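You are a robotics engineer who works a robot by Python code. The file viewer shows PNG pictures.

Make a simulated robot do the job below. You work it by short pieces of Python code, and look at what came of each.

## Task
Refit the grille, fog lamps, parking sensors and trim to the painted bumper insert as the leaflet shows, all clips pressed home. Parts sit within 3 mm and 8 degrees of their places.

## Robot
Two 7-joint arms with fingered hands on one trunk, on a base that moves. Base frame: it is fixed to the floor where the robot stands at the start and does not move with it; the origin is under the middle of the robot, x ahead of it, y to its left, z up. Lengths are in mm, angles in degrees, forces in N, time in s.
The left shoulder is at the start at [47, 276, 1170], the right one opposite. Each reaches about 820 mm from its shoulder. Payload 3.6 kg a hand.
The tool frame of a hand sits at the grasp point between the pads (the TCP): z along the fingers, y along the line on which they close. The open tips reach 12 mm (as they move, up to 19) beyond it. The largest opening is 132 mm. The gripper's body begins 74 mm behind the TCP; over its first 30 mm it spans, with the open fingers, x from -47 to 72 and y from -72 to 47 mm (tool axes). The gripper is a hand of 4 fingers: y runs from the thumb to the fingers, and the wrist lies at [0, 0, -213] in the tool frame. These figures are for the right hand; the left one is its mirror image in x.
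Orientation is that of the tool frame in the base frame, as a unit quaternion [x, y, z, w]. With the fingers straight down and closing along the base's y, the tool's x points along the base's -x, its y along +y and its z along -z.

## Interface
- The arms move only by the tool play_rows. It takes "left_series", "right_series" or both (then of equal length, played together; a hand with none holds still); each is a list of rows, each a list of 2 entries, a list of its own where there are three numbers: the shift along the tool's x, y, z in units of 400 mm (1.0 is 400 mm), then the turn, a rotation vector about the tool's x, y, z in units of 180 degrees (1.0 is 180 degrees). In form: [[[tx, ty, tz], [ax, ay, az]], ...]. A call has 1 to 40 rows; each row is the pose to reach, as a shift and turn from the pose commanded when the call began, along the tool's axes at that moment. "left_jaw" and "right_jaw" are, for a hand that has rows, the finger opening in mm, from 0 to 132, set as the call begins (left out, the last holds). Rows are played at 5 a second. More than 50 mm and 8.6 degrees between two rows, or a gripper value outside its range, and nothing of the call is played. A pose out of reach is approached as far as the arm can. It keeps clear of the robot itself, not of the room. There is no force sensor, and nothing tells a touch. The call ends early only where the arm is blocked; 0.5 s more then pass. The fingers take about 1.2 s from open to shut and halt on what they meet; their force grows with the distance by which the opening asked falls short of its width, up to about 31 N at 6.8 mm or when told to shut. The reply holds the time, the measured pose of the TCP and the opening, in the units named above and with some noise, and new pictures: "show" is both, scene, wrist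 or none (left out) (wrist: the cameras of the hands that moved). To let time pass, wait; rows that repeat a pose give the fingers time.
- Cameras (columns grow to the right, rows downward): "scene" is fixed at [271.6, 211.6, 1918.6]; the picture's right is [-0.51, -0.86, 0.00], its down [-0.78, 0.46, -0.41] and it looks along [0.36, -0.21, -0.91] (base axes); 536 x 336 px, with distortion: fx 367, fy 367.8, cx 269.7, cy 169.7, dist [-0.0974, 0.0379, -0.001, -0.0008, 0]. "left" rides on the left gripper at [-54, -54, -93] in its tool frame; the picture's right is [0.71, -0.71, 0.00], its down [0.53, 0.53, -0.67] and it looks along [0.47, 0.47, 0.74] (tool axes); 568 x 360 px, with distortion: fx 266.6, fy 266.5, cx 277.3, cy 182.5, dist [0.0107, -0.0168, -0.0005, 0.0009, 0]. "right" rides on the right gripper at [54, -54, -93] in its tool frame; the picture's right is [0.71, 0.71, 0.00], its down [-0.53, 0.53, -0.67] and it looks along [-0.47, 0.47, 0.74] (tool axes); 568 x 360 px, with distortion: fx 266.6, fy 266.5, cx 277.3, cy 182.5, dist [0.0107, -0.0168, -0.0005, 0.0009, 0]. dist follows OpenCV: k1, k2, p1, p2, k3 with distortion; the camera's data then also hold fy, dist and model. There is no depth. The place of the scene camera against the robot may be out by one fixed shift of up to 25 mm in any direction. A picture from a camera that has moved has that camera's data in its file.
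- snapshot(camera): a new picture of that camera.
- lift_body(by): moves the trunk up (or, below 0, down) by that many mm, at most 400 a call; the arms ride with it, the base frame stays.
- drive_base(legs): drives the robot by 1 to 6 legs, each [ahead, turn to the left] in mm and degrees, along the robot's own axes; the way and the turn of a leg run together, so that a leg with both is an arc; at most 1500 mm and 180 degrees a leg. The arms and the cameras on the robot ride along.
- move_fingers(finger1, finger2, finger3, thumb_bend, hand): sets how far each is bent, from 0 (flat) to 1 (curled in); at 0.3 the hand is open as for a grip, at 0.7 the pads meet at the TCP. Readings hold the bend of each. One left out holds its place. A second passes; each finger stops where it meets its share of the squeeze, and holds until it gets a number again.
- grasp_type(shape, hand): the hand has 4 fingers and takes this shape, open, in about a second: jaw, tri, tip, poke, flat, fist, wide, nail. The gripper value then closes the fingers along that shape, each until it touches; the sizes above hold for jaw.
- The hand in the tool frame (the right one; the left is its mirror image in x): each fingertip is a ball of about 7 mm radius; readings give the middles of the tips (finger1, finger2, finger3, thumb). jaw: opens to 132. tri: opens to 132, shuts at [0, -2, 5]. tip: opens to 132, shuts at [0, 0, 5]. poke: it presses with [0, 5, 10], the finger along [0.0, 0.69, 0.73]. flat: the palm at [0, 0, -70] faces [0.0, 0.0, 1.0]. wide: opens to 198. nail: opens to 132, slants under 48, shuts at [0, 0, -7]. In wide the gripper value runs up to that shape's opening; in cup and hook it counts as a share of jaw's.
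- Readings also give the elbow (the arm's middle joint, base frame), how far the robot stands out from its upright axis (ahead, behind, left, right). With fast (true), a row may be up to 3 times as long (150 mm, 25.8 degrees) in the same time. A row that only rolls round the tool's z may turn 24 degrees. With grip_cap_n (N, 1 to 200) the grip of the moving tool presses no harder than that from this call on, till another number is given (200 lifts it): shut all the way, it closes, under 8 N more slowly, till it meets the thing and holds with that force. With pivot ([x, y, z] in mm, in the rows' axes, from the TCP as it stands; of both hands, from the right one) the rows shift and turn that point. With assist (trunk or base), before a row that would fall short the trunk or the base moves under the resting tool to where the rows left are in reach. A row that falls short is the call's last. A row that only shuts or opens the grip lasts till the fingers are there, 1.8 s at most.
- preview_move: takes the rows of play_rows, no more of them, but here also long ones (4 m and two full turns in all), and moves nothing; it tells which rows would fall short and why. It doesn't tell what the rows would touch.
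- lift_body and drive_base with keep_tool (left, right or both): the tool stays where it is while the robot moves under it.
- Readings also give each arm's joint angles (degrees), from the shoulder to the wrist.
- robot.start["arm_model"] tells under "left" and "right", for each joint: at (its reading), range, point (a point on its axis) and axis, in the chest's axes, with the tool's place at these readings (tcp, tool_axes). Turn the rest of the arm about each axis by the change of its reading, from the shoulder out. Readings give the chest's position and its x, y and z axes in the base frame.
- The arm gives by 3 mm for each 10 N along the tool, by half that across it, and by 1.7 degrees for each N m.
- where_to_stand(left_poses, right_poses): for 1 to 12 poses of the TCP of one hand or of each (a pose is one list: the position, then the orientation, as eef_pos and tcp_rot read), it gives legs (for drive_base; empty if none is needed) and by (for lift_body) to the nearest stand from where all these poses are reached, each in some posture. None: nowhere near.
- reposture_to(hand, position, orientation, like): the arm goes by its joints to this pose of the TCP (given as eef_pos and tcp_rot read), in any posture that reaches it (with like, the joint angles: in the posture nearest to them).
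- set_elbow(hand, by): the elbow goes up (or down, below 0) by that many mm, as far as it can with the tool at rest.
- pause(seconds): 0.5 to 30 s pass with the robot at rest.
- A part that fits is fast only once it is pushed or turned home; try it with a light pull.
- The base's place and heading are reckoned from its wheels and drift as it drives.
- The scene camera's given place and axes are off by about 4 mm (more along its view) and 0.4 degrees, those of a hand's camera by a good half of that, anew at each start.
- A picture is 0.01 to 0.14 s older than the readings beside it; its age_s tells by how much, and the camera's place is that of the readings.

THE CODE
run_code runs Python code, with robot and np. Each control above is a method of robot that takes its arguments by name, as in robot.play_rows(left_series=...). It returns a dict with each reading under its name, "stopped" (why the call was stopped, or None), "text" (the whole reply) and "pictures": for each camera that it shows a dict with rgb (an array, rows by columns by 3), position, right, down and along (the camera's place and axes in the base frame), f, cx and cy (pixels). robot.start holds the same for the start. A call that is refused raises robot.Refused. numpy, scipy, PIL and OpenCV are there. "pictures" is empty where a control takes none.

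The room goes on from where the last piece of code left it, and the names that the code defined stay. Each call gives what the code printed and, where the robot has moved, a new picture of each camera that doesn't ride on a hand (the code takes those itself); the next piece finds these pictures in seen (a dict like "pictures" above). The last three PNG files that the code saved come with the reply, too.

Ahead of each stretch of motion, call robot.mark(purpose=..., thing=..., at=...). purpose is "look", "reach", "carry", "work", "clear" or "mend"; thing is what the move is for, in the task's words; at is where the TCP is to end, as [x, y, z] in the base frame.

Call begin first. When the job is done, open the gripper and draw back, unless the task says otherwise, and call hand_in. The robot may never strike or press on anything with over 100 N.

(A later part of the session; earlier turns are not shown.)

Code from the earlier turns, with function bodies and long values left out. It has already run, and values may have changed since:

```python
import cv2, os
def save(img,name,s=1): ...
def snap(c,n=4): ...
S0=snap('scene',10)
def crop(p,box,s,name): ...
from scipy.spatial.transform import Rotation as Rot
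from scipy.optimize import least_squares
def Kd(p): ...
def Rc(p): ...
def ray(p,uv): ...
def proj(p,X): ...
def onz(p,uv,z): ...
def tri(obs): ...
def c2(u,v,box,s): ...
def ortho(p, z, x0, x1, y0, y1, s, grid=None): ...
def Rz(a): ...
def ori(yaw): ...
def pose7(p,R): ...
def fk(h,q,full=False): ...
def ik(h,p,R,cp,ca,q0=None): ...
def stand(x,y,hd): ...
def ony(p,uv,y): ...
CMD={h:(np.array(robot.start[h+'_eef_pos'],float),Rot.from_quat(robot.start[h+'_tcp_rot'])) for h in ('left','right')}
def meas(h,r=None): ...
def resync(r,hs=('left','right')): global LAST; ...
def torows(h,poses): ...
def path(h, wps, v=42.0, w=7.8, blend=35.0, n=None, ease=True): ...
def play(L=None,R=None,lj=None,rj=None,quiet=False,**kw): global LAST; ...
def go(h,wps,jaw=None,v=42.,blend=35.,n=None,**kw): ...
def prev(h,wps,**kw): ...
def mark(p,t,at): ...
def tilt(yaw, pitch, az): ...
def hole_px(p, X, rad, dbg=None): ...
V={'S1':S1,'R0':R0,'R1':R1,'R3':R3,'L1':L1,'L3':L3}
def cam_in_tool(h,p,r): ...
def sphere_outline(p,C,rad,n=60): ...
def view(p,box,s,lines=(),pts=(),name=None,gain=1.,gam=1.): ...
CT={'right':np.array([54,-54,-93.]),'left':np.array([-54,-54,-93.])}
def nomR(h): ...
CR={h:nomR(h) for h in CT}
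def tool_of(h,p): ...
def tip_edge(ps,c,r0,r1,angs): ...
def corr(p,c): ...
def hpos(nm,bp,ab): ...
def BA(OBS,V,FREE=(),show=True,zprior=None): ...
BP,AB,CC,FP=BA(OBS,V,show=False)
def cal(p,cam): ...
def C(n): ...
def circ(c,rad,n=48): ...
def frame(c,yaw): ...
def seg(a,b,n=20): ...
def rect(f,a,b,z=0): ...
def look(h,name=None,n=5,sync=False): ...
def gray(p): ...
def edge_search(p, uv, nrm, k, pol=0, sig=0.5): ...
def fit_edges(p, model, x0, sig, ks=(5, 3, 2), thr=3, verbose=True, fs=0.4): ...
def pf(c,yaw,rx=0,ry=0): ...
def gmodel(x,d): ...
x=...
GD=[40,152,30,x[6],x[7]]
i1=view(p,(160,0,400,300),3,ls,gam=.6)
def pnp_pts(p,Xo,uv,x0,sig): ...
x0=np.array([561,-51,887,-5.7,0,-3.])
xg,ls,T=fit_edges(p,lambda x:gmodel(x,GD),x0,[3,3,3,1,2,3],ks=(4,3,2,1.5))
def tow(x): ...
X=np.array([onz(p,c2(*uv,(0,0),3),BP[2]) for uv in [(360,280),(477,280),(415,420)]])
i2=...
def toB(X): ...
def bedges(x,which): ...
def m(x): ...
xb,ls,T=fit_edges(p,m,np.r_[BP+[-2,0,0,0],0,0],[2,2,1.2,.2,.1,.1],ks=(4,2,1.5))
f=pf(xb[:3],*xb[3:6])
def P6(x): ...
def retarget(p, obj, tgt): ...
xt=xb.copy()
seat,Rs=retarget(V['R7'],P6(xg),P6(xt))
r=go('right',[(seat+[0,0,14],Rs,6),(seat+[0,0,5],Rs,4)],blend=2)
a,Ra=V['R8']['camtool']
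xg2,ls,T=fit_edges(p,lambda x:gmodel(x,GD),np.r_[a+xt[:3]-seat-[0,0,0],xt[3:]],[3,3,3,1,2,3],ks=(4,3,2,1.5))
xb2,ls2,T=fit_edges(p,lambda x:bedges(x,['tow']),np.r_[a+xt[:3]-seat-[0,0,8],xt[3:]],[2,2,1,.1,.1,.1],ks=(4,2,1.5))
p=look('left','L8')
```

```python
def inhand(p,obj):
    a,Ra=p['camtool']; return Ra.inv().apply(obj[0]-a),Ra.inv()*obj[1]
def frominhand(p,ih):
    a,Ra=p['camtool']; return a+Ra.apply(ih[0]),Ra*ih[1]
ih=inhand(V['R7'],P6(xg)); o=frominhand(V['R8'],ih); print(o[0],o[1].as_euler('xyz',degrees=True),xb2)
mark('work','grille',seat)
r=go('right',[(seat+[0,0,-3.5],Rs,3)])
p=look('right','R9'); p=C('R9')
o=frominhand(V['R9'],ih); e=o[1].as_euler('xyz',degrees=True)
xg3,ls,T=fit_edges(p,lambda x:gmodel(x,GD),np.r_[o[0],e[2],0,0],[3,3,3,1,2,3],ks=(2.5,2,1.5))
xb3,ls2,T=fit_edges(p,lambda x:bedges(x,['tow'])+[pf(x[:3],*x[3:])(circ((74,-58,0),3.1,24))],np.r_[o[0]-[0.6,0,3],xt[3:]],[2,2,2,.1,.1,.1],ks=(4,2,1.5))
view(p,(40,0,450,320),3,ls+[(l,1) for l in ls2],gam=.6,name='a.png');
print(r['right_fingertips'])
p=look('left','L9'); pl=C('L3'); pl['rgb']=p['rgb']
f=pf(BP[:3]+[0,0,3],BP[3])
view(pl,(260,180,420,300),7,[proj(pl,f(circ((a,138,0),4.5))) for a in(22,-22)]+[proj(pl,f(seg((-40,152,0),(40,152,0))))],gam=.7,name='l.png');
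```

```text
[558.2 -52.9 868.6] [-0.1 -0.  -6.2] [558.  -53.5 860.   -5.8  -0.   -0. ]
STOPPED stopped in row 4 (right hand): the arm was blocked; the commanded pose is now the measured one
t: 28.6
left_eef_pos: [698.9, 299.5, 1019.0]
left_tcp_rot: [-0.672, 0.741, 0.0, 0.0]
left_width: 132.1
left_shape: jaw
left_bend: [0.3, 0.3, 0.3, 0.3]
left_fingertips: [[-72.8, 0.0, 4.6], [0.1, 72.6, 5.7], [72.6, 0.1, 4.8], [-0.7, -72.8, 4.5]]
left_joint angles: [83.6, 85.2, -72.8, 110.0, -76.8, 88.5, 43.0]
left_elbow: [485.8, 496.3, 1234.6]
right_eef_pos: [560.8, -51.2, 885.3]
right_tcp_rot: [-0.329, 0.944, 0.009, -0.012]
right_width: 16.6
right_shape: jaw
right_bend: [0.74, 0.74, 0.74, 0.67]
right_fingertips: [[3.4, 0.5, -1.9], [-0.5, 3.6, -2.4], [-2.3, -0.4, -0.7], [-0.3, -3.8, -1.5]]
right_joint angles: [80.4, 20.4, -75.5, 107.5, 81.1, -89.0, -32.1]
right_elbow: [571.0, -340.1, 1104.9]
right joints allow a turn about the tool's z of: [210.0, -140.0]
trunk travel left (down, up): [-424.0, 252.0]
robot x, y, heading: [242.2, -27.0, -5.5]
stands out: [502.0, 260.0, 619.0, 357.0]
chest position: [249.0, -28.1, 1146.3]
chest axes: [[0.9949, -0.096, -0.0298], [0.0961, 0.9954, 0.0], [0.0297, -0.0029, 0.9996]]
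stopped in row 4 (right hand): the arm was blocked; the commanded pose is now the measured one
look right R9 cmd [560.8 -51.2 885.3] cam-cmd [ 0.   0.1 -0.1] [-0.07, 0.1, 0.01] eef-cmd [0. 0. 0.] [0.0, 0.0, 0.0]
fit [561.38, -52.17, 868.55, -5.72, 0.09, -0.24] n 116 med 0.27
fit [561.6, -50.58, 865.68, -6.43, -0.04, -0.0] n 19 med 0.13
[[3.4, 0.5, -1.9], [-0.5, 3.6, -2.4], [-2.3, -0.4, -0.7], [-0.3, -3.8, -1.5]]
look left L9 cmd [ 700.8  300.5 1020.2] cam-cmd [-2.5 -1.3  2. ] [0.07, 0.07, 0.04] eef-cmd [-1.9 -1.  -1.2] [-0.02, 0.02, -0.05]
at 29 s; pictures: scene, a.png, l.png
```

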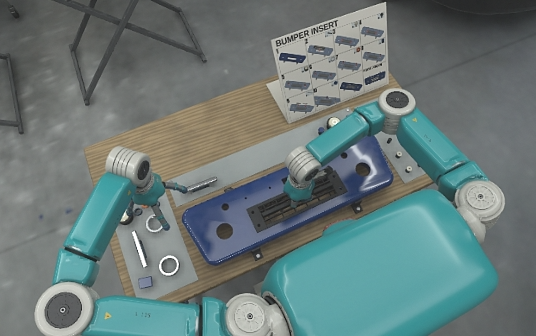

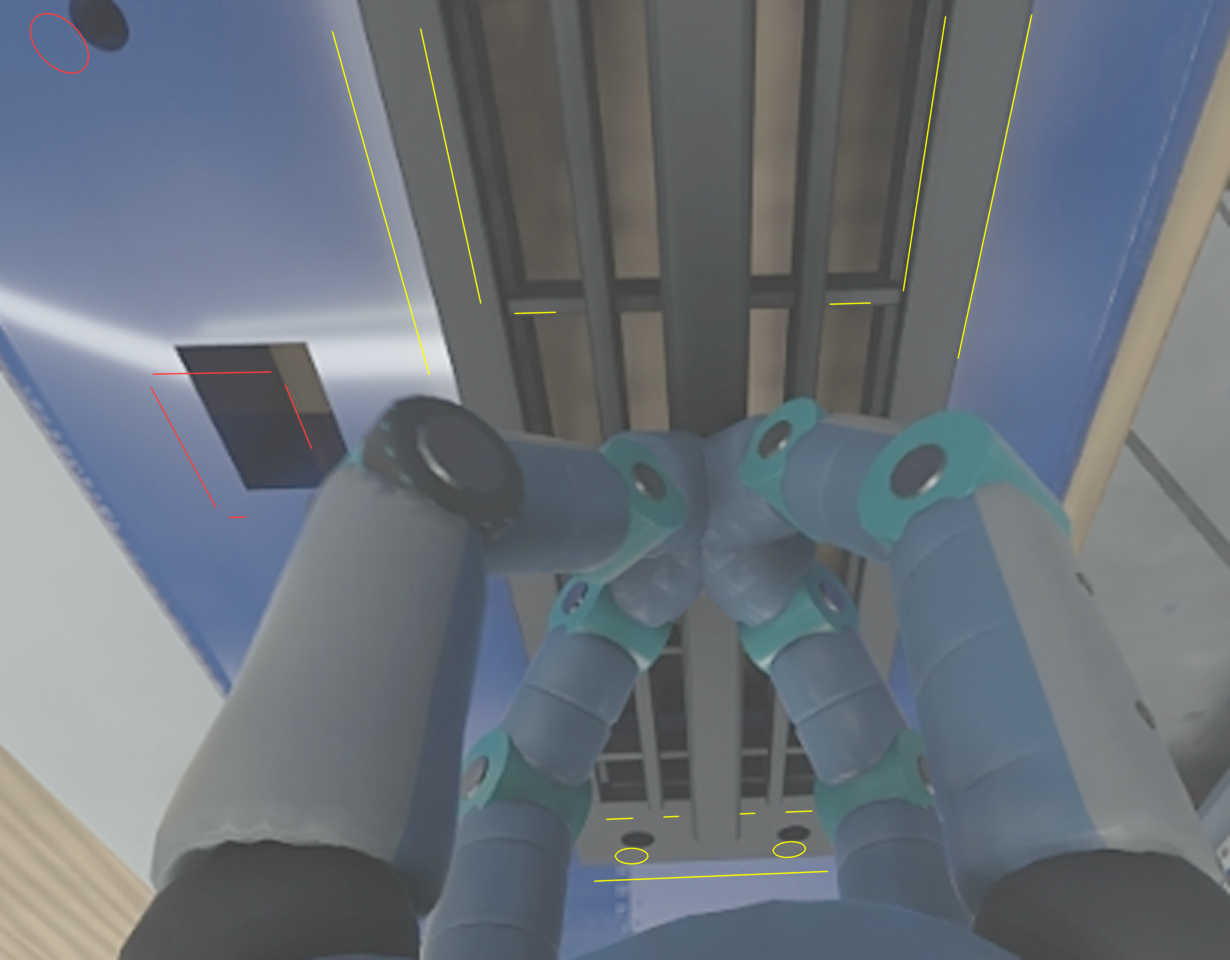

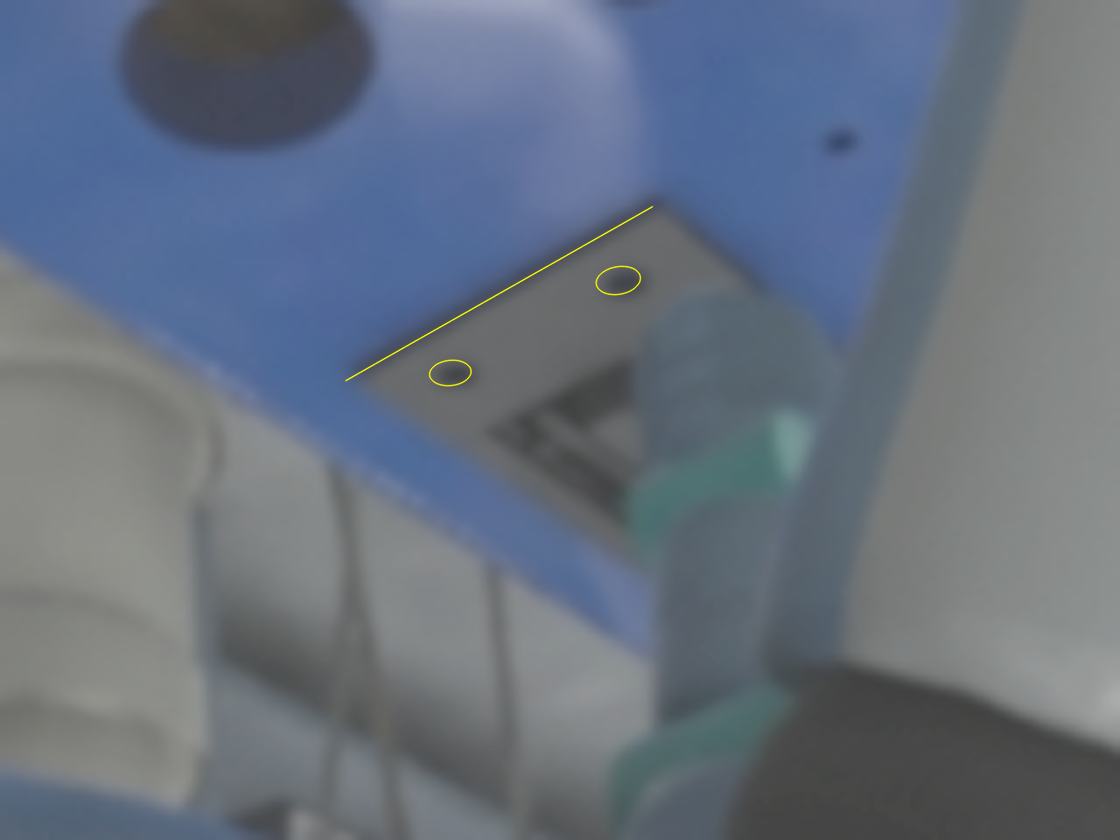

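```python
p=C('R9')
uv=np.array([c2(*x,(40,0),3) for x in [(174,346),(305,342),(247,489),(99,22)]])
xb3=pnp_pts(p,np.array([(84.3,-14.3,0),(63.7,-14.3,0),(84.3,14.3,0),(74,-58,0)]),uv,np.r_[BP,0,0],[3,3,3,.2,.1,.1])
xb3,ls2,T=fit_edges(p,lambda x:bedges(x,['tow'])+[pf(x[:3],*x[3:])(circ((74,-58,0),3.1,24))],xb3,[2,2,2,.2,.1,.1],ks=(2,1.5))
xg3,ls,T=fit_edges(p,lambda x:gmodel(x,GD),xb3+[0,0,3,0,0,0],[3,3,3,1,2,3],ks=(3,2,1.5))
view(p,(40,0,450,320),3,ls+[(l,1) for l in ls2],gam=.6,name='a.png');
s=snap('scene',6); sc=cal(s,'scene'); f=pf(BP[:3]+[0,0,3],BP[3])
view(sc,(235,150,365,245),10,[proj(sc,f(circ((a,b,0),4.5))) for a in(22,-22) for b in(138,-138)]+[proj(sc,rect(frame(BP[:3]+[0,0,3],BP[3]),40,152))],gam=.7,name='s.png');
```

```text
pnp [559.4 -52.2 858.6  -5.8   0.   -0. ] [ 0.2  0.   0.   0.1  0.1 -0.2 -0.2 -0. ]
fit [559.69, -51.98, 855.67, -5.82, 0.02, -2.01] n 61 med 0.1
fit [559.87, -54.13, 861.96, -5.22, -1.02, 1.68] n 125 med 0.37
at 29 s; pictures: a.png, s.png
```

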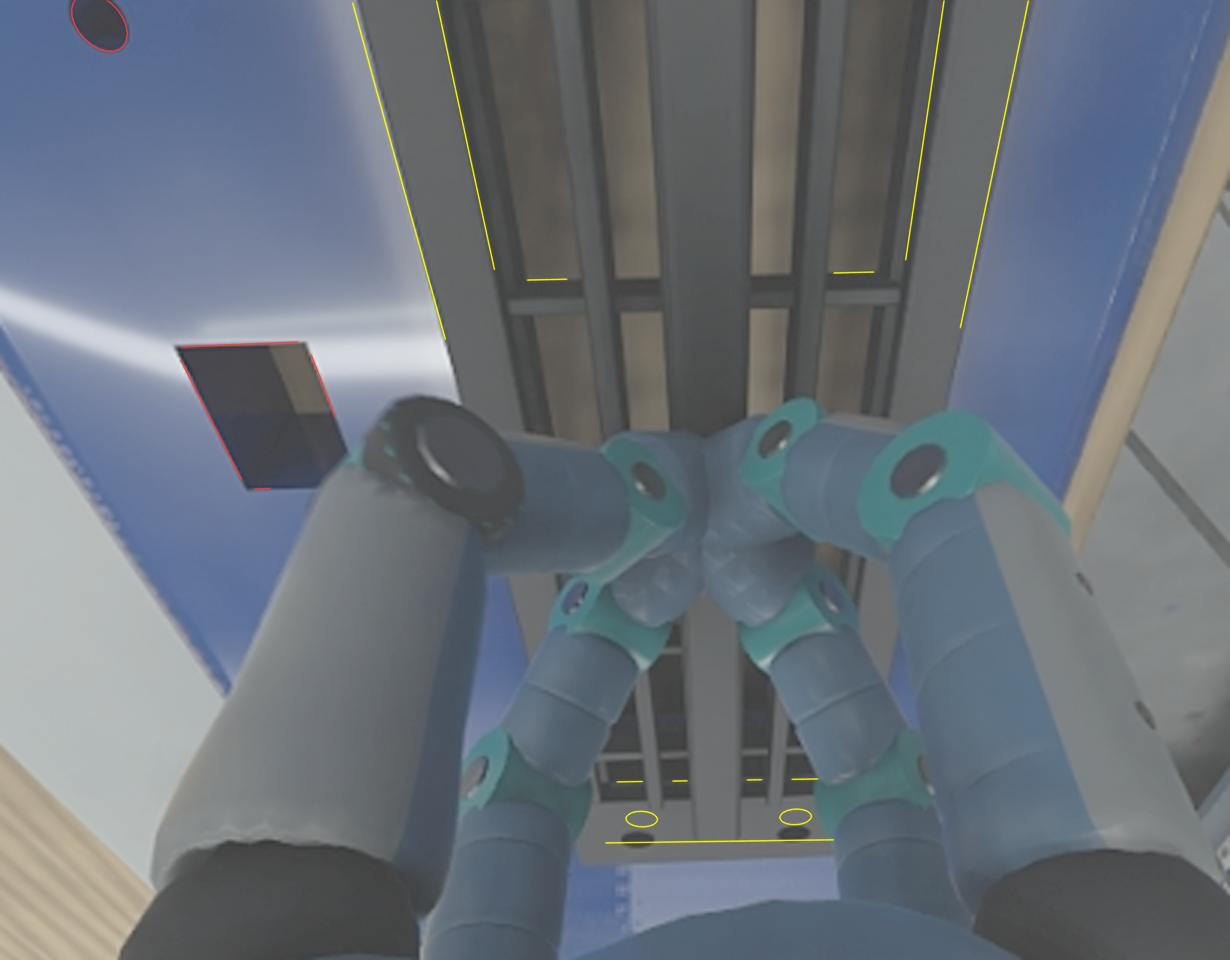

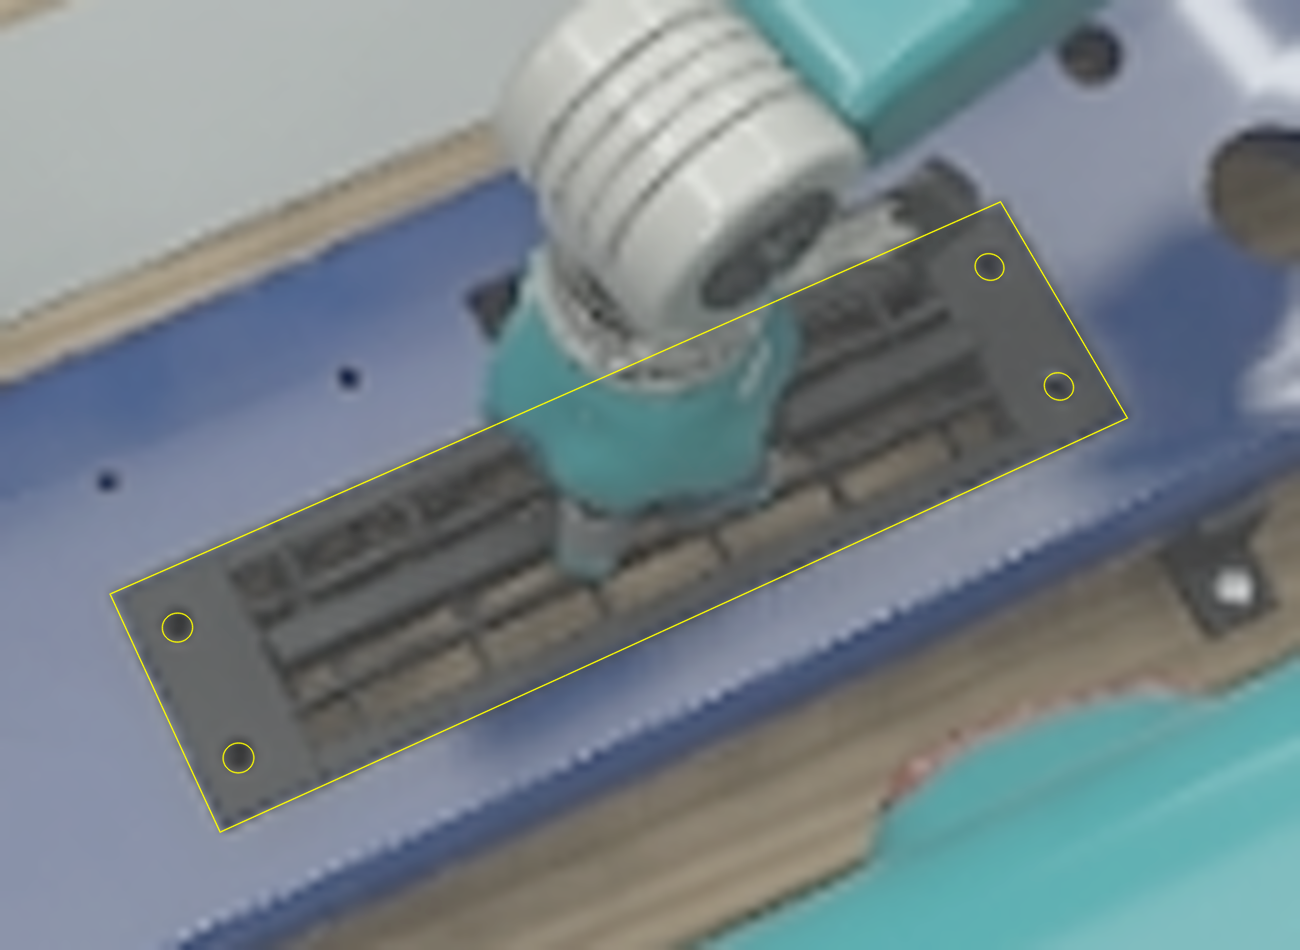

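```python
def fit_edges(p,model,x0,sig,ks=(5,3,2),thr=3,verbose=True,fs=.4,xs=None):
    x=np.array(x0 if xs is None else xs,float); x0=np.array(x0,float); H,Wd=p['rgb'].shape[:2]
    def un(x):
        m=model(x); return [l[0] if isinstance(l,tuple) else l for l in m],[l[1] if isinstance(l,tuple) else 0 for l in m]
    for k in ks:
        T=[];Nn=[];OK=[]
        for l,pol in zip(*un(x)):
            uv=proj(p,l); t=np.gradient(uv,axis=0); n=np.c_[t[:,1],-t[:,0]]; n/=np.linalg.norm(n,axis=1)[:,None]+1e-9
            o,m=edge_search(p,uv,n,k,pol); T.append(uv+n*o[:,None]); Nn.append(n); OK.append((m>thr)&(uv[:,0]>1)&(uv[:,0]<Wd-2)&(uv[:,1]>1)&(uv[:,1]<H-2))
        T=np.vstack(T);Nn=np.vstack(Nn);OK=np.concatenate(OK)
        e=lambda x: ((proj(p,np.vstack(un(x)[0]))-T)*Nn).sum(1)[OK]
        for sc in (k,k/2,fs,fs):
            w=1/np.sqrt(1+(e(x)/max(sc,fs))**2)
            x=least_squares(lambda x: np.r_[e(x)*w,(x-x0)/np.array(sig)],x).x
    if verbose: print('fit',np.round(x,2).tolist(),'n',OK.sum(),'med',np.median(abs(e(x))).round(2))
    return x,[proj(p,l) for l in un(x)[0]],T[OK]
p=C('R9')
xb3,ls2,T=fit_edges(p,lambda x:bedges(x,['tow'])+[pf(x[:3],*x[3:])(circ((74,-58,0),3.1,24))],[559.4,-52.2,858.6,-5.8,0,0],[2,2,2,.2,.1,.1],ks=(2,1.5))
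xg3,ls,T=fit_edges(p,lambda x:gmodel(x,GD),xb3+[0,0,3,0,0,0],[3,3,3,1,1,1],ks=(2,1.5))
view(p,(40,0,450,320),3,ls+[(l,1) for l in ls2],gam=.6,name='a.png');
# parts on the right tray
for n in ('R0','S1'):
    pass
sc=C('S1')
def tr(*ob): 
    X,e=tri([(C(n),uv) for n,uv in ob]); print(X,e); return X
save(ortho(sc,828,430,780,-560,-230,3.5,25),'b.png')
view(C('R0'),(0,0,90,140),8,name='c.png',gam=.8);
```

```text
fit [559.47, -52.14, 858.65, -5.81, 0.0, -0.01] n 61 med 0.3
fit [559.63, -51.8, 863.57, -5.8, 0.09, -0.18] n 179 med 0.09
at 29 s; pictures: a.png, b.png, c.png
```

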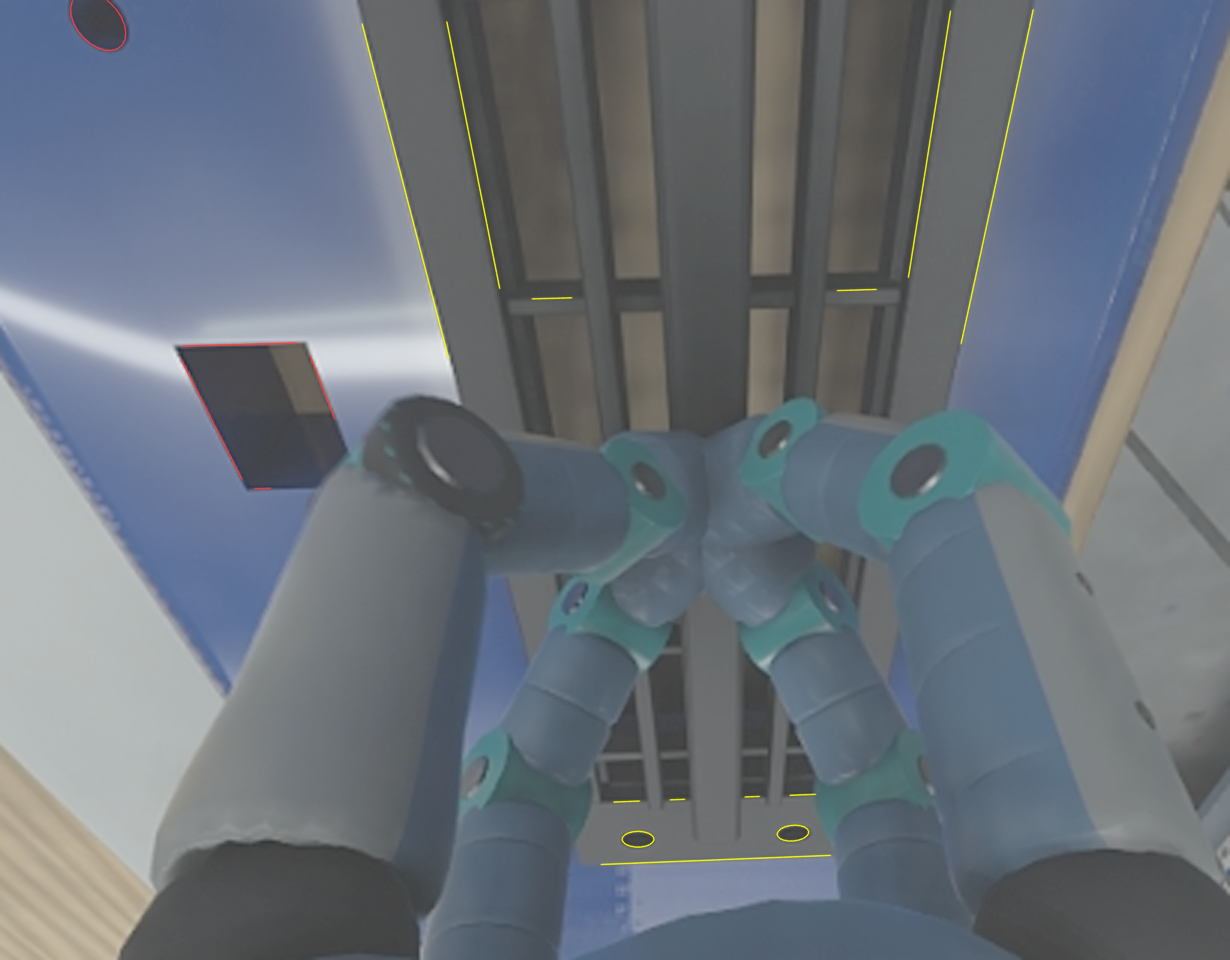

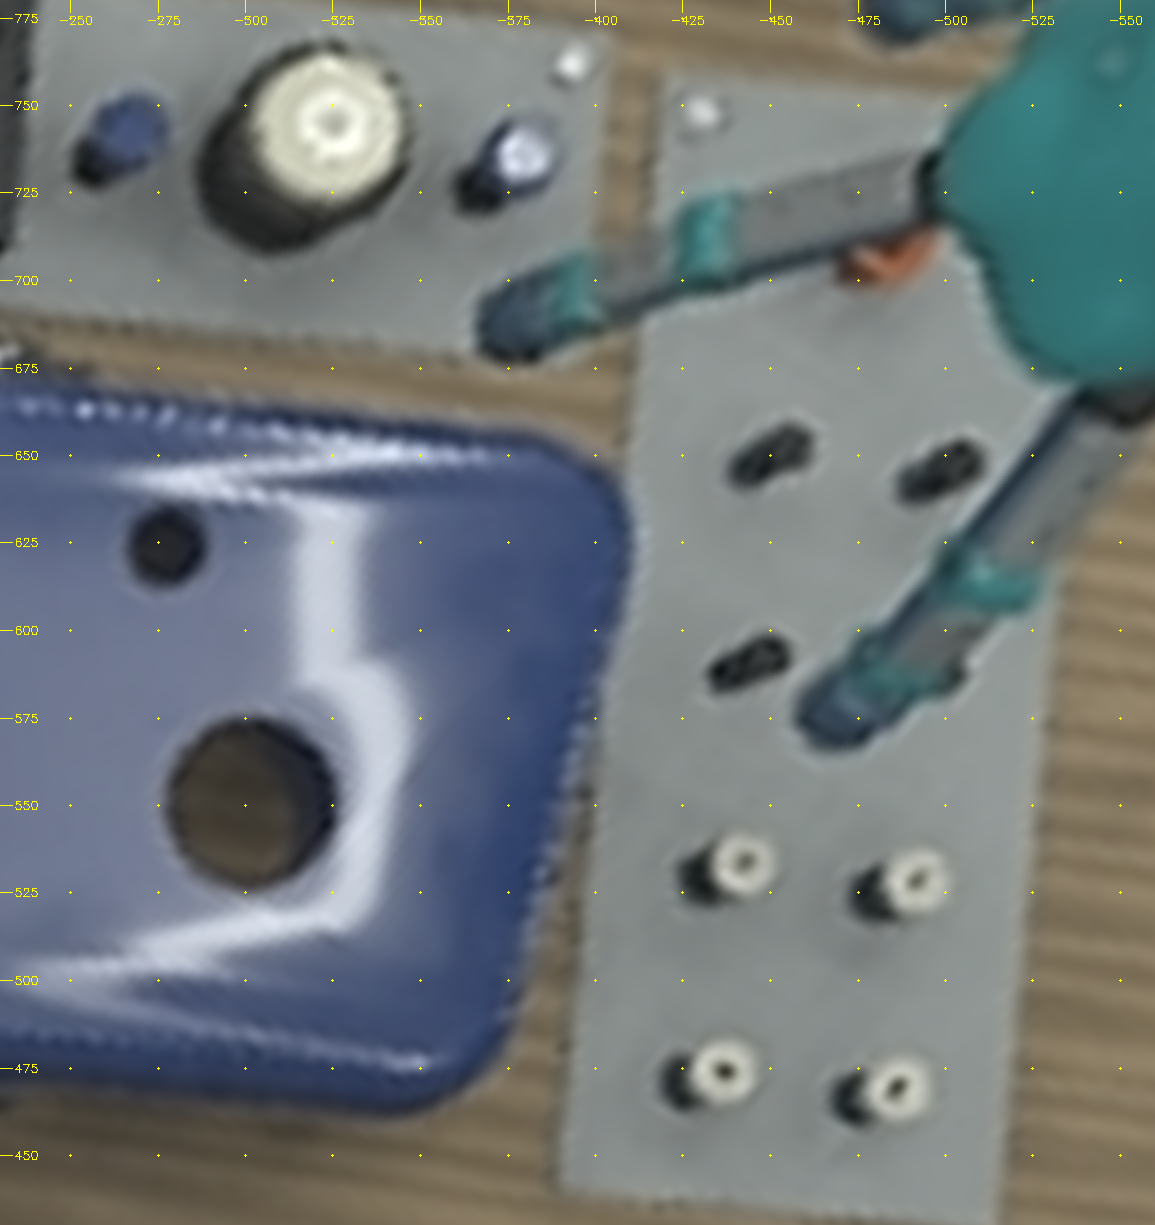

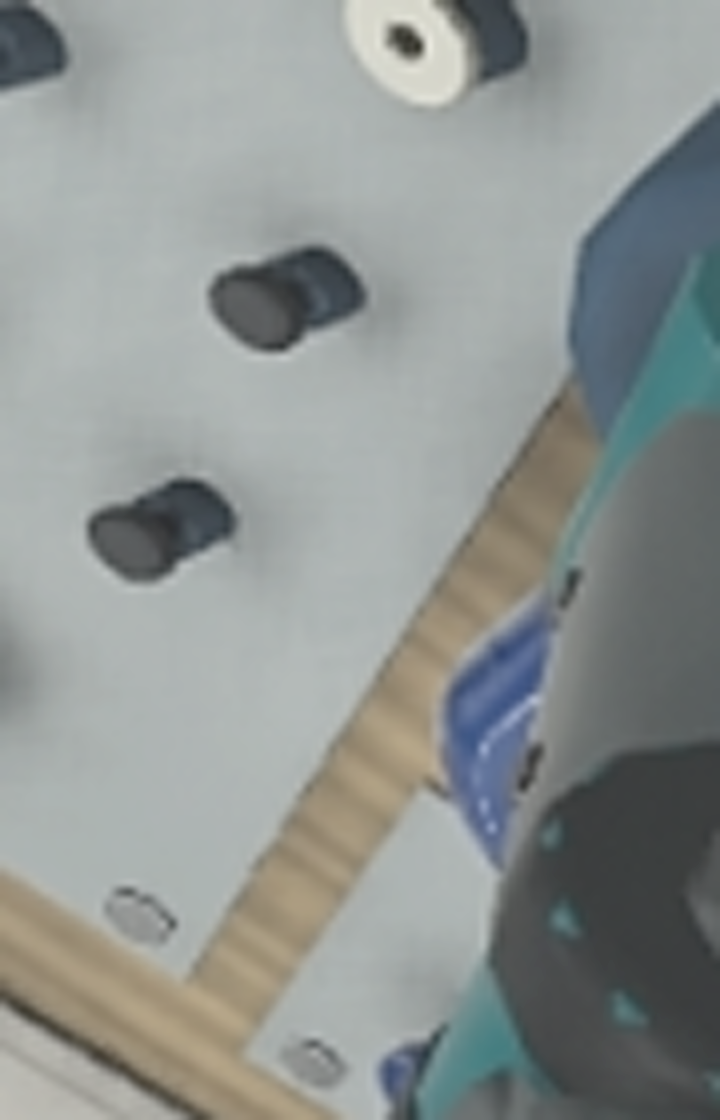

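```python
a,Ra=CMD['right']
mark('work','grille',a+[0,0,-7])
r=play(R=[(a+[0,0,-d],Ra) for d in (2,4,5.5,7)])
print(r['right_fingertips'])
p=look('right','R10'); p=C('R10')
dz=V['R10']['camtool'][0]-V['R9']['camtool'][0]
xb4,ls2,T=fit_edges(p,lambda x:bedges(x,['tow'])+[pf(x[:3],*x[3:])(circ((74,-58,0),3.1,24))],xb3,[2,2,2,.2,.1,.1],ks=(5,3,2,1.5))
xg4,ls,T=fit_edges(p,lambda x:gmodel(x,GD),xb4+xg3-xb3,[3,3,3,1,1,1],ks=(2,1.5))
print('true drop',(V['R10']['camtool'][0]-xb4[:3])-(V['R9']['camtool'][0]-xb3[:3]),'grille-bumper',xg4-xb4)
view(p,(40,0,450,320),2,ls+[(l,1) for l in ls2],gam=.6,name='a.png');
```

```text
right t 30.2 at [559.3 -49.  889.7] err [-1.5  2.2 11.4] rot [ 0.4 -0.1  0.2] w 0.2 q [ 81.  20. -75. 108.  81. -89. -32.]
[[4.2, 0.7, 4.1], [0.1, 3.5, 5.0], [-4.0, -0.5, 3.7], [0.0, -2.9, 4.5]]
look right R10 cmd [560.8 -51.2 878.3] cam-cmd [-0.9  4.6 10.3] [0.33, -0.15, 0.22] eef-cmd [-1.5  2.2 11.4] [0.4, -0.11, 0.21]
fit [559.82, -50.03, 857.55, -5.8, 0.01, -0.02] n 52 med 0.29
fit [560.07, -49.69, 862.42, -5.73, 0.07, -0.14] n 172 med 0.11
true drop [-1.2  2.4  4.6] grille-bumper [ 0.2  0.3  4.9  0.1  0.1 -0.1]
at 30 s; pictures: scene, a.png
```

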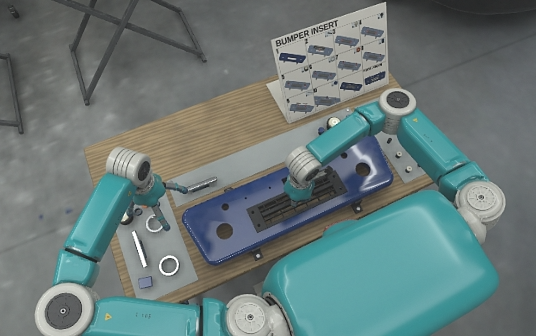

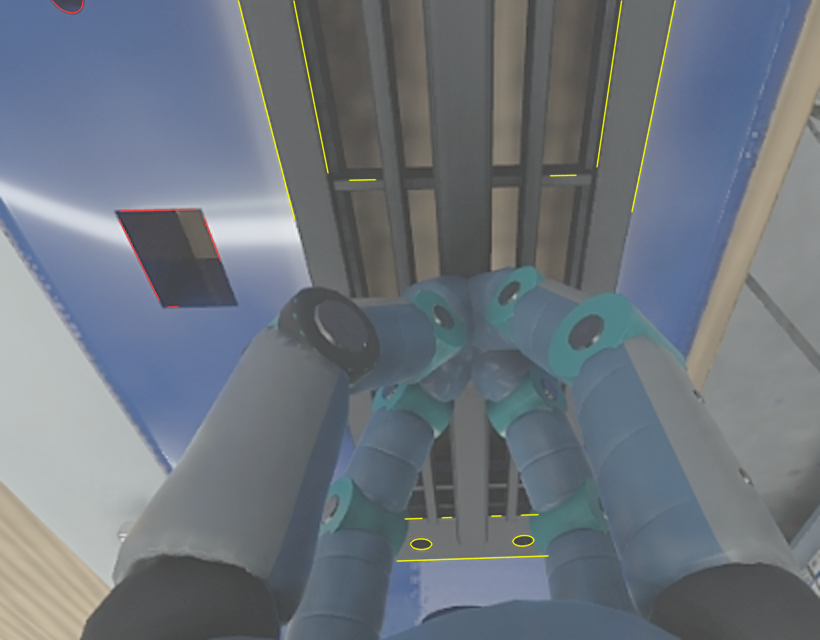

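```python
def toolcam(h,p):
    q=dict(p); q['position']=CT[h]; q['right'],q['down'],q['along']=CR[h]; return cal(q,h)
pt=toolcam('right',V['R5'])
def onplane(p,uv,n,d):
    v=ray(p,uv); o=p['position']; n=np.array(n,float); return o+v*(d-o@n)/(v@n)
for uv in [(449,427),(399,548),(480,349),(372,570)]: print('f3',onplane(pt,c2(*uv,(0,0),2),[0,1,0],0))
for uv in [(668,228),(767,272)]: print('f1',onplane(pt,c2(*uv,(0,0),2),[0,1,0],-8))
sc=C('S1')
def blob(p,X,rad,ch=lambda im: im.mean(2),bright=True):
    s=6; m=rad+6; im=ch(ortho(p,X[2],X[0]-m,X[0]+m,X[1]-m,X[1]+m,s).astype(float))
    if not bright: im=-im
    th=(np.percentile(im,97)+np.median(im[0]))/2
    mk=(im>th).astype(np.uint8); n,lb,st,ce=cv2.connectedComponentsWithStats(mk); i=1+st[1:,4].argmax()
    cs=cv2.findContours((lb==i).astype(np.uint8),0,1)[0][0]; M=cv2.moments(cv2.convexHull(cs))
    return np.array([X[0]+m-M['m01']/M['m00']/s,X[1]+m-M['m10']/M['m00']/s,X[2]]),2*np.sqrt(M['m00']/np.pi)/s
RIV=[blob(sc,np.array([x,y,828.]),9) for x,y in [(533.5,-443),(528.5,-492),(474,-437),(469,-486)]]; print(RIV)
r0=C('R0'); r0['position']=r0['position']+[-.7,-1.4,0]; s0=cal(S0,'scene')
print(tri([(r0,c2(405,41,(0,0),8)),(sc,proj(sc,RIV[0][0]))]))
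print(tri([(r0,c2(248,310,(0,0),8)),(s0,c2(880,438,(280,85),8))]),tri([(r0,c2(124,547,(0,0),8)),(s0,c2(806,328,(280,85),8))]))
print('screw',tri([(r0,c2(140,917,(0,0),8)),(s0,c2(627,188,(280,85),8))]))
print('tray corner',tri([(r0,c2(187,980,(0,0),8)),(s0,c2(598,178,(280,85),8))]))
for z in (835,845,855): print([toB(onz(sc,c2(*uv,(280,85),8),z)) for uv in [(775,440),(840,575),(905,730)]])
```

```text
f3 [-35.6   0.   -3.1]
f3 [-46.8   0.  -31.4]
f3 [-27.2   0.   20.1]
f3 [-57.1   0.  -32.8]
f1 [37.2 -8.  -8.1]
f1 [ 47.6  -8.  -33.8]
[(array([ 533.2, -442.8,  828. ]), np.float64(15.83420623262917)), (array([ 528.6, -492.5,  828. ]), np.float64(16.55703921401731)), (array([ 474.2, -437. ,  828. ]), np.float64(16.384179483524044)), (array([ 469.1, -487.1,  828. ]), np.float64(16.239450135496295))]
(array([ 534.3, -445.5,  822.9]), [array([-0.3, -0. ]), array([-0. ,  0.1])])
(array([ 592.9, -451. ,  824.8]), [array([0.5, 0.1]), array([ 0.1, -0.1])]) (array([ 651.9, -456.4,  825.7]), [array([0.3, 0. ]), array([ 0.1, -0.1])])
screw (array([ 758.9, -444.6,  803.7]), [array([0., 0.]), array([ 0., -0.])])
tray corner (array([ 768.7, -434.1,  804.9]), [array([-1., -0.]), array([-0.2,  0.3])])
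[array([  86.3, -345.8,  -24.9]), array([  20.8, -336.6,  -24.9]), array([ -49.6, -323.2,  -24.9])]
[array([  82.7, -340.4,  -14.9]), array([  17.8, -331.3,  -14.9]), array([ -52. , -317.9,  -14.9])]
[array([  79. , -334.9,   -4.9]), array([  14.7, -325.9,   -4.9]), array([ -54.4, -312.7,   -4.9])]
at 30 s; pictures: none, as the robot has not moved
```

```python
RIV=[onz(sc,proj(sc,x[0]),823.5) for x in RIV]; print(RIV)
R0y=ori(BP[3])
a,Ra=CMD['right']
t=np.r_[RIV[0][:2],862.]
mark('clear','grille',a+[0,0,50])
wp=[(a+[0,0,55],Ra,25),(np.r_[t[:2],915],R0y),(t,R0y,20)]
prev('right',wp)
mark('reach','clip body 1',np.r_[t[:2],828])
r=go('right',wp,jaw=32,blend=[22,30])
print(r['right_fingertips'])
p=look('right','R11'); save(p['rgb'],'r.png',3)
```

```text
[array([ 534.3, -445.5,  823.5]), array([ 529.6, -495.4,  823.5]), array([ 475. , -439.7,  823.5]), array([ 469.8, -490. ,  823.5])]
every row is in reach
right fingertips at the last pose, as now bent (base frame): [[530.0, -445.0, 859.0], [534.0, -441.0, 858.0], [538.0, -446.0, 859.0], [534.0, -448.0, 859.0]]
right t 33.7 at [ 533.6 -445.3  863.7] err [-0.7  0.2  1.7] rot [-0.3  0.5  0.4] w 32.8 q [ 51.  91. -67. 128.  82. -71. -39.]
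[[23.0, -0.3, 6.9], [-0.6, 23.4, 4.8], [-22.6, 0.3, 5.2], [-0.3, -23.3, 5.7]]
look right R11 cmd [ 534.3 -445.5  862. ] cam-cmd [0.9 1.1 1.1] [-0.33, 0.41, 0.4] eef-cmd [-0.7  0.2  1.7] [-0.32, 0.47, 0.4]
at 34 s; pictures: scene, r.png
```

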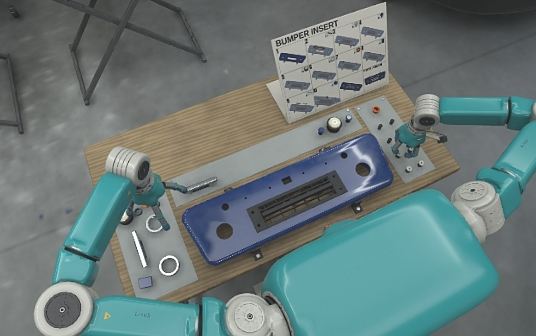

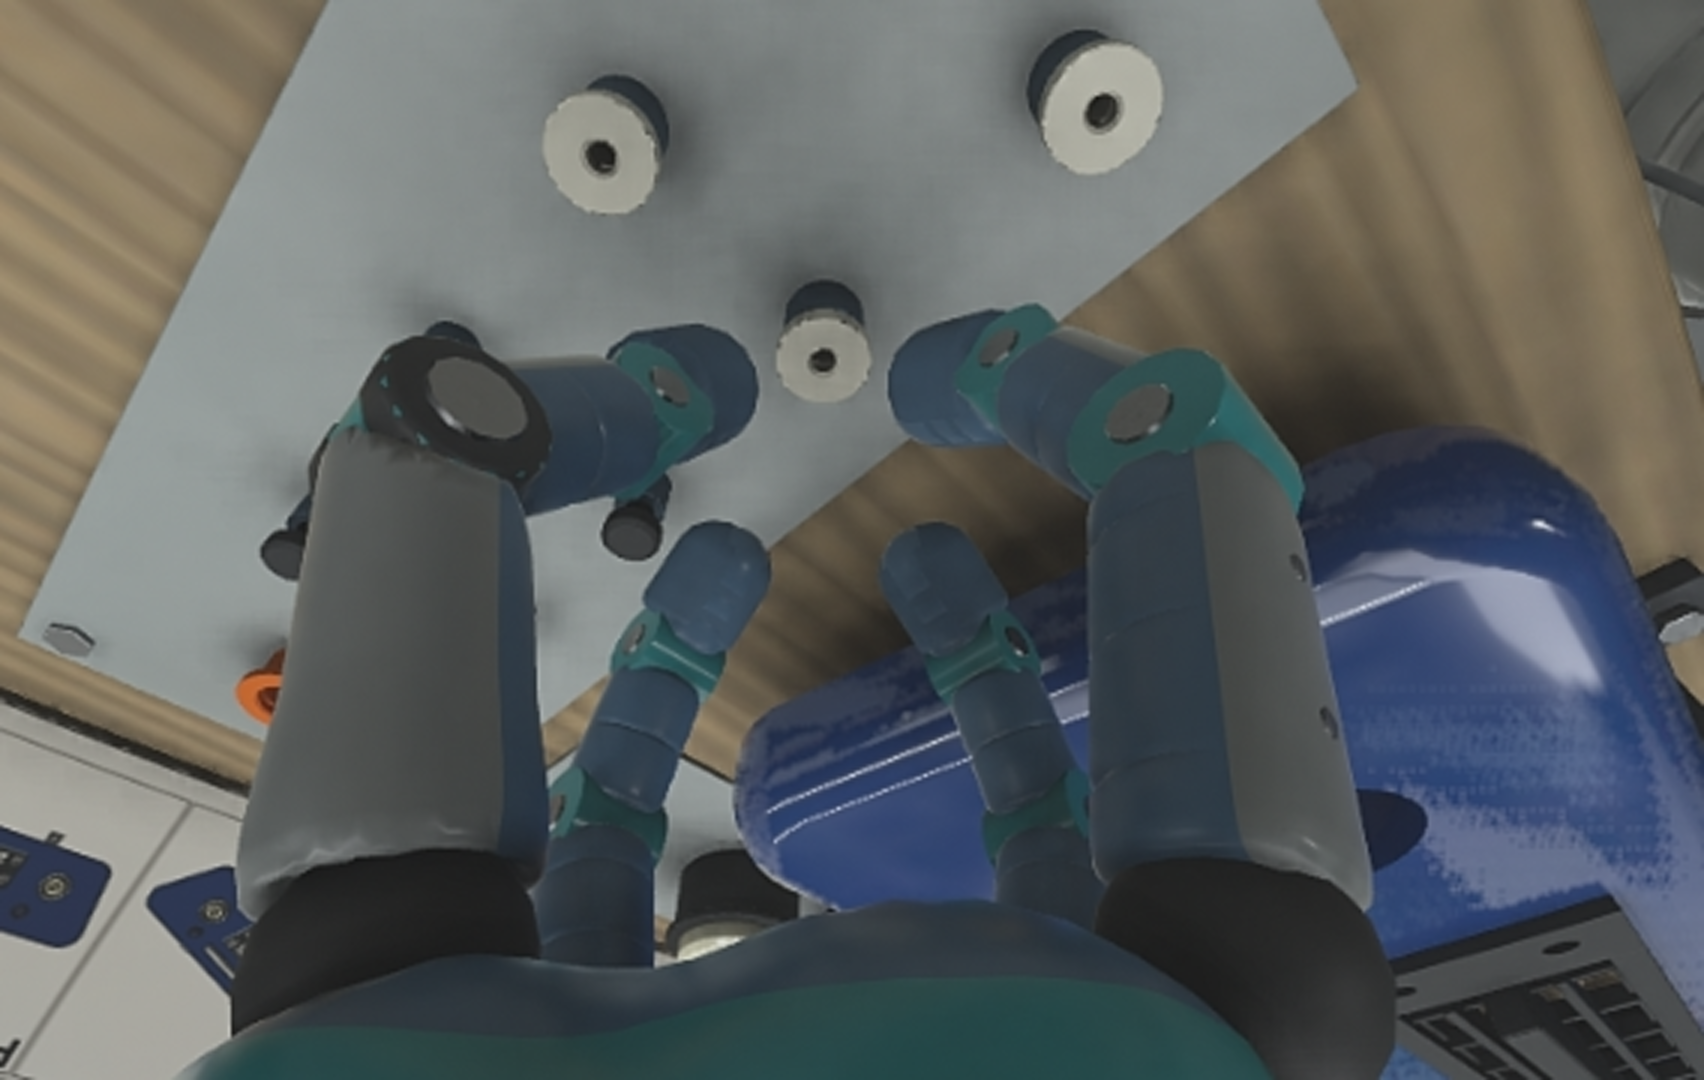

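```python
p=C('R11')
def arc(c,rad,a0,a1,n=24):
    t=np.radians(np.linspace(a0,a1,n)); return np.array(c)+np.c_[rad*np.cos(t),rad*np.sin(t),0*t]
def m(x):
    f=pf(x[:3],x[3]); L=[]
    for c in [(0,0,0),(0,-50,0),(-60,0,0)]:
        L+=[f(arc(c,x[4],-100,170))]+[f(circ(c,x[5],16))]
    return L
x0=pnp_pts(p,np.array([(0,0,0),(0,-50,0),(-60,0,0.)]),np.array([c2(*u,(0,0),3) for u in [(822,359),(601,156),(1102,110)]]),np.r_[RIV[0],BP[3],0,0],[3,3,3,.5,.05,.05])
x,ls,T=fit_edges(p,m,np.r_[x0[:4],8.8,2.4],[3,3,3,.5,1,1],ks=(2.5,1.5))
f=pf(x[:3],x[3])
ex=[(proj(p,f(arc((0,0,-d),x[4],170,260))),k+1) for k,d in enumerate((2,3))]+[(proj(p,f(arc((0,0,-20.5),7.3,150,280))),3)]
i1=view(p,(250,85,300,140),14,ls+ex,gam=.8); i2=view(p,(175,20,230,75),14,ls,gam=.8)
save(np.hstack([i1,i2]),'a.png')
print(V['R11']['camtool'][0],x[:3]-V['R11']['camtool'][0])
RV1=x.copy()
```

```text
pnp [ 534.1 -445.8  819.5   -5.7   -0.     0. ] [ 0.5  0.2 -0.2 -0.2 -0.1  0.1]
fit [534.16, -445.73, 819.7, -5.74, 8.88, 2.37] n 120 med 0.19
[ 535.2 -444.4  863.1] [ -1.   -1.3 -43.4]
at 34 s; pictures: a.png
```

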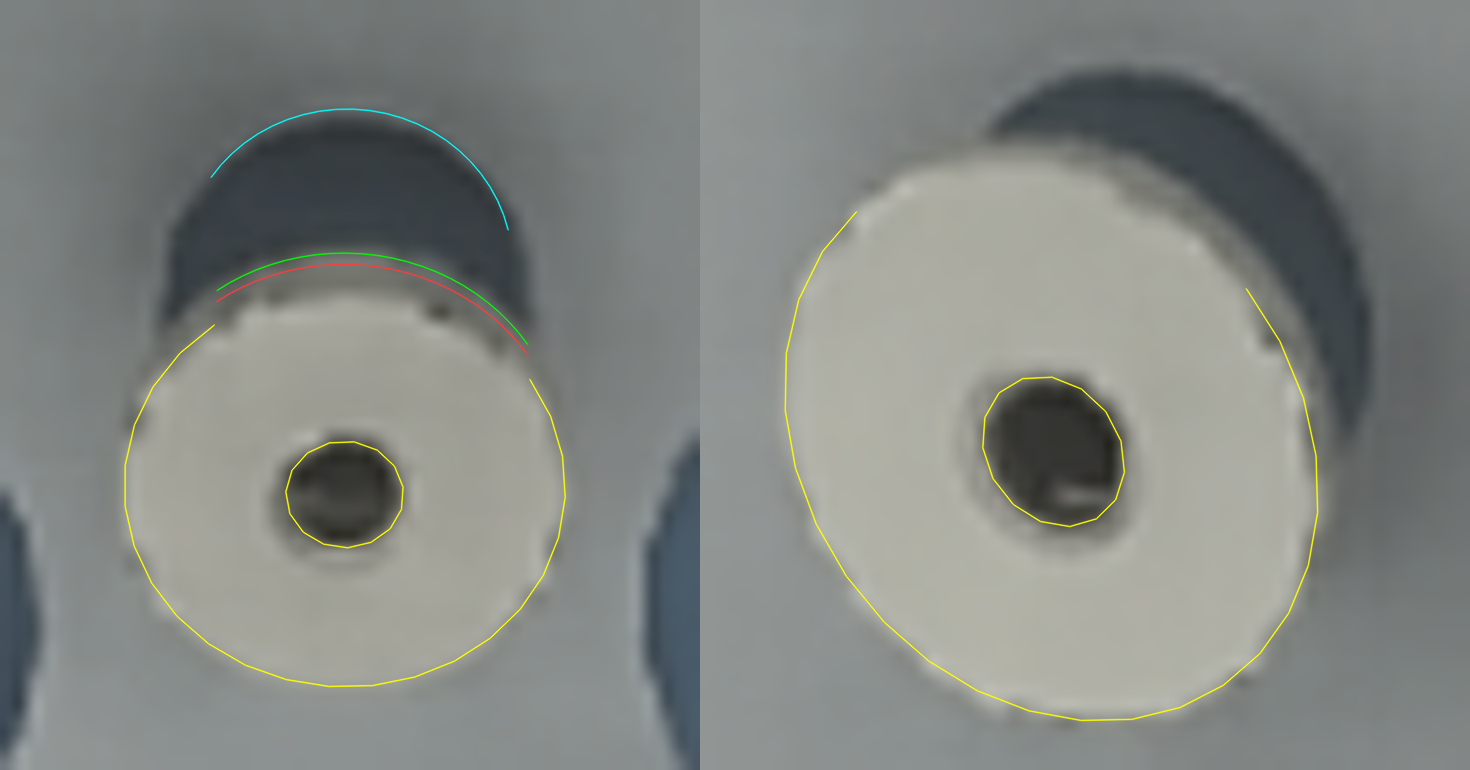

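```python
def CM(n):
    p=V[n] if isinstance(n,str) else n; h=p['hand']; a,Ra=p['cmd']; M=Ra.as_matrix()
    q=dict(p); q['position']=a+M@CT[h]; q['right'],q['down'],q['along']=CR[h]@M.T
    return cal(q,h)
a,Ra=V['R11']['camtool']; e,Re=V['R11']['eef']
CMD['right']=((a+e)/2,Rot.from_quat([Ra.as_quat(),Re.as_quat()]).mean()); V['R11']['cmd']=CMD['right']
p=CM('R11')
x,ls,T=fit_edges(p,m,RV1+np.r_[CMD['right'][0]-a,0,0,0],[3,3,3,.5,1,1],ks=(2.5,1.5))
f=pf(x[:3],x[3]); RIV=[f(c) for c in [(0,0,0),(0,-50,0),(-60,0,0),(-60,-50,0)]]; print(RIV)
gp=RIV[0]+[0,0,-1.5+5.3]
mark('reach','clip body 1',gp)
r=go('right',[(gp+[0,0,10],R0y,20),(gp,R0y,7)],blend=3)
p=look('right','R12'); p=CM('R12')
x1,ls,T=fit_edges(p,lambda x:[arc(x,8.9,-30,120),circ(x,2.37,16)],RIV[0],[2,2,2],ks=(2.5,1.5))
a,Ra=CMD['right']
view(p,(200,90,350,240),7,ls+[(sphere_outline(p,a+Ra.apply(t),7),2) for t in [(23,0,5.3),(0,23,5.3),(-23,0,5.3),(0,-23,5.3)]]+[(proj(p,circ(a-[0,0,3.8],8.9)),1)],name='a.png',gam=.8);
```

```text
fit [533.36, -446.15, 820.02, -5.74, 8.88, 2.37] n 120 med 0.2
[array([ 533.4, -446.2,  820. ]), array([ 528.4, -495.9,  820. ]), array([ 473.7, -440.2,  820. ]), array([ 468.7, -489.9,  820. ])]
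right t 34.9 at [ 532.3 -447.4  823.1] err [-1.1 -1.2 -0.7] rot [-0.1 -0.1 -0.2] w 32.8 q [ 47.  87. -69. 125.  76. -67. -38.]
look right R12 cmd [ 533.4 -446.2  823.8] cam-cmd [-0.5  0.3 -0.7] [-0.1, -0.09, -0.17] eef-cmd [-1.1 -1.2 -0.7] [-0.12, -0.11, -0.17]
fit [533.85, -446.72, 821.67] n 40 med 0.2
at 35 s; pictures: scene, a.png
```

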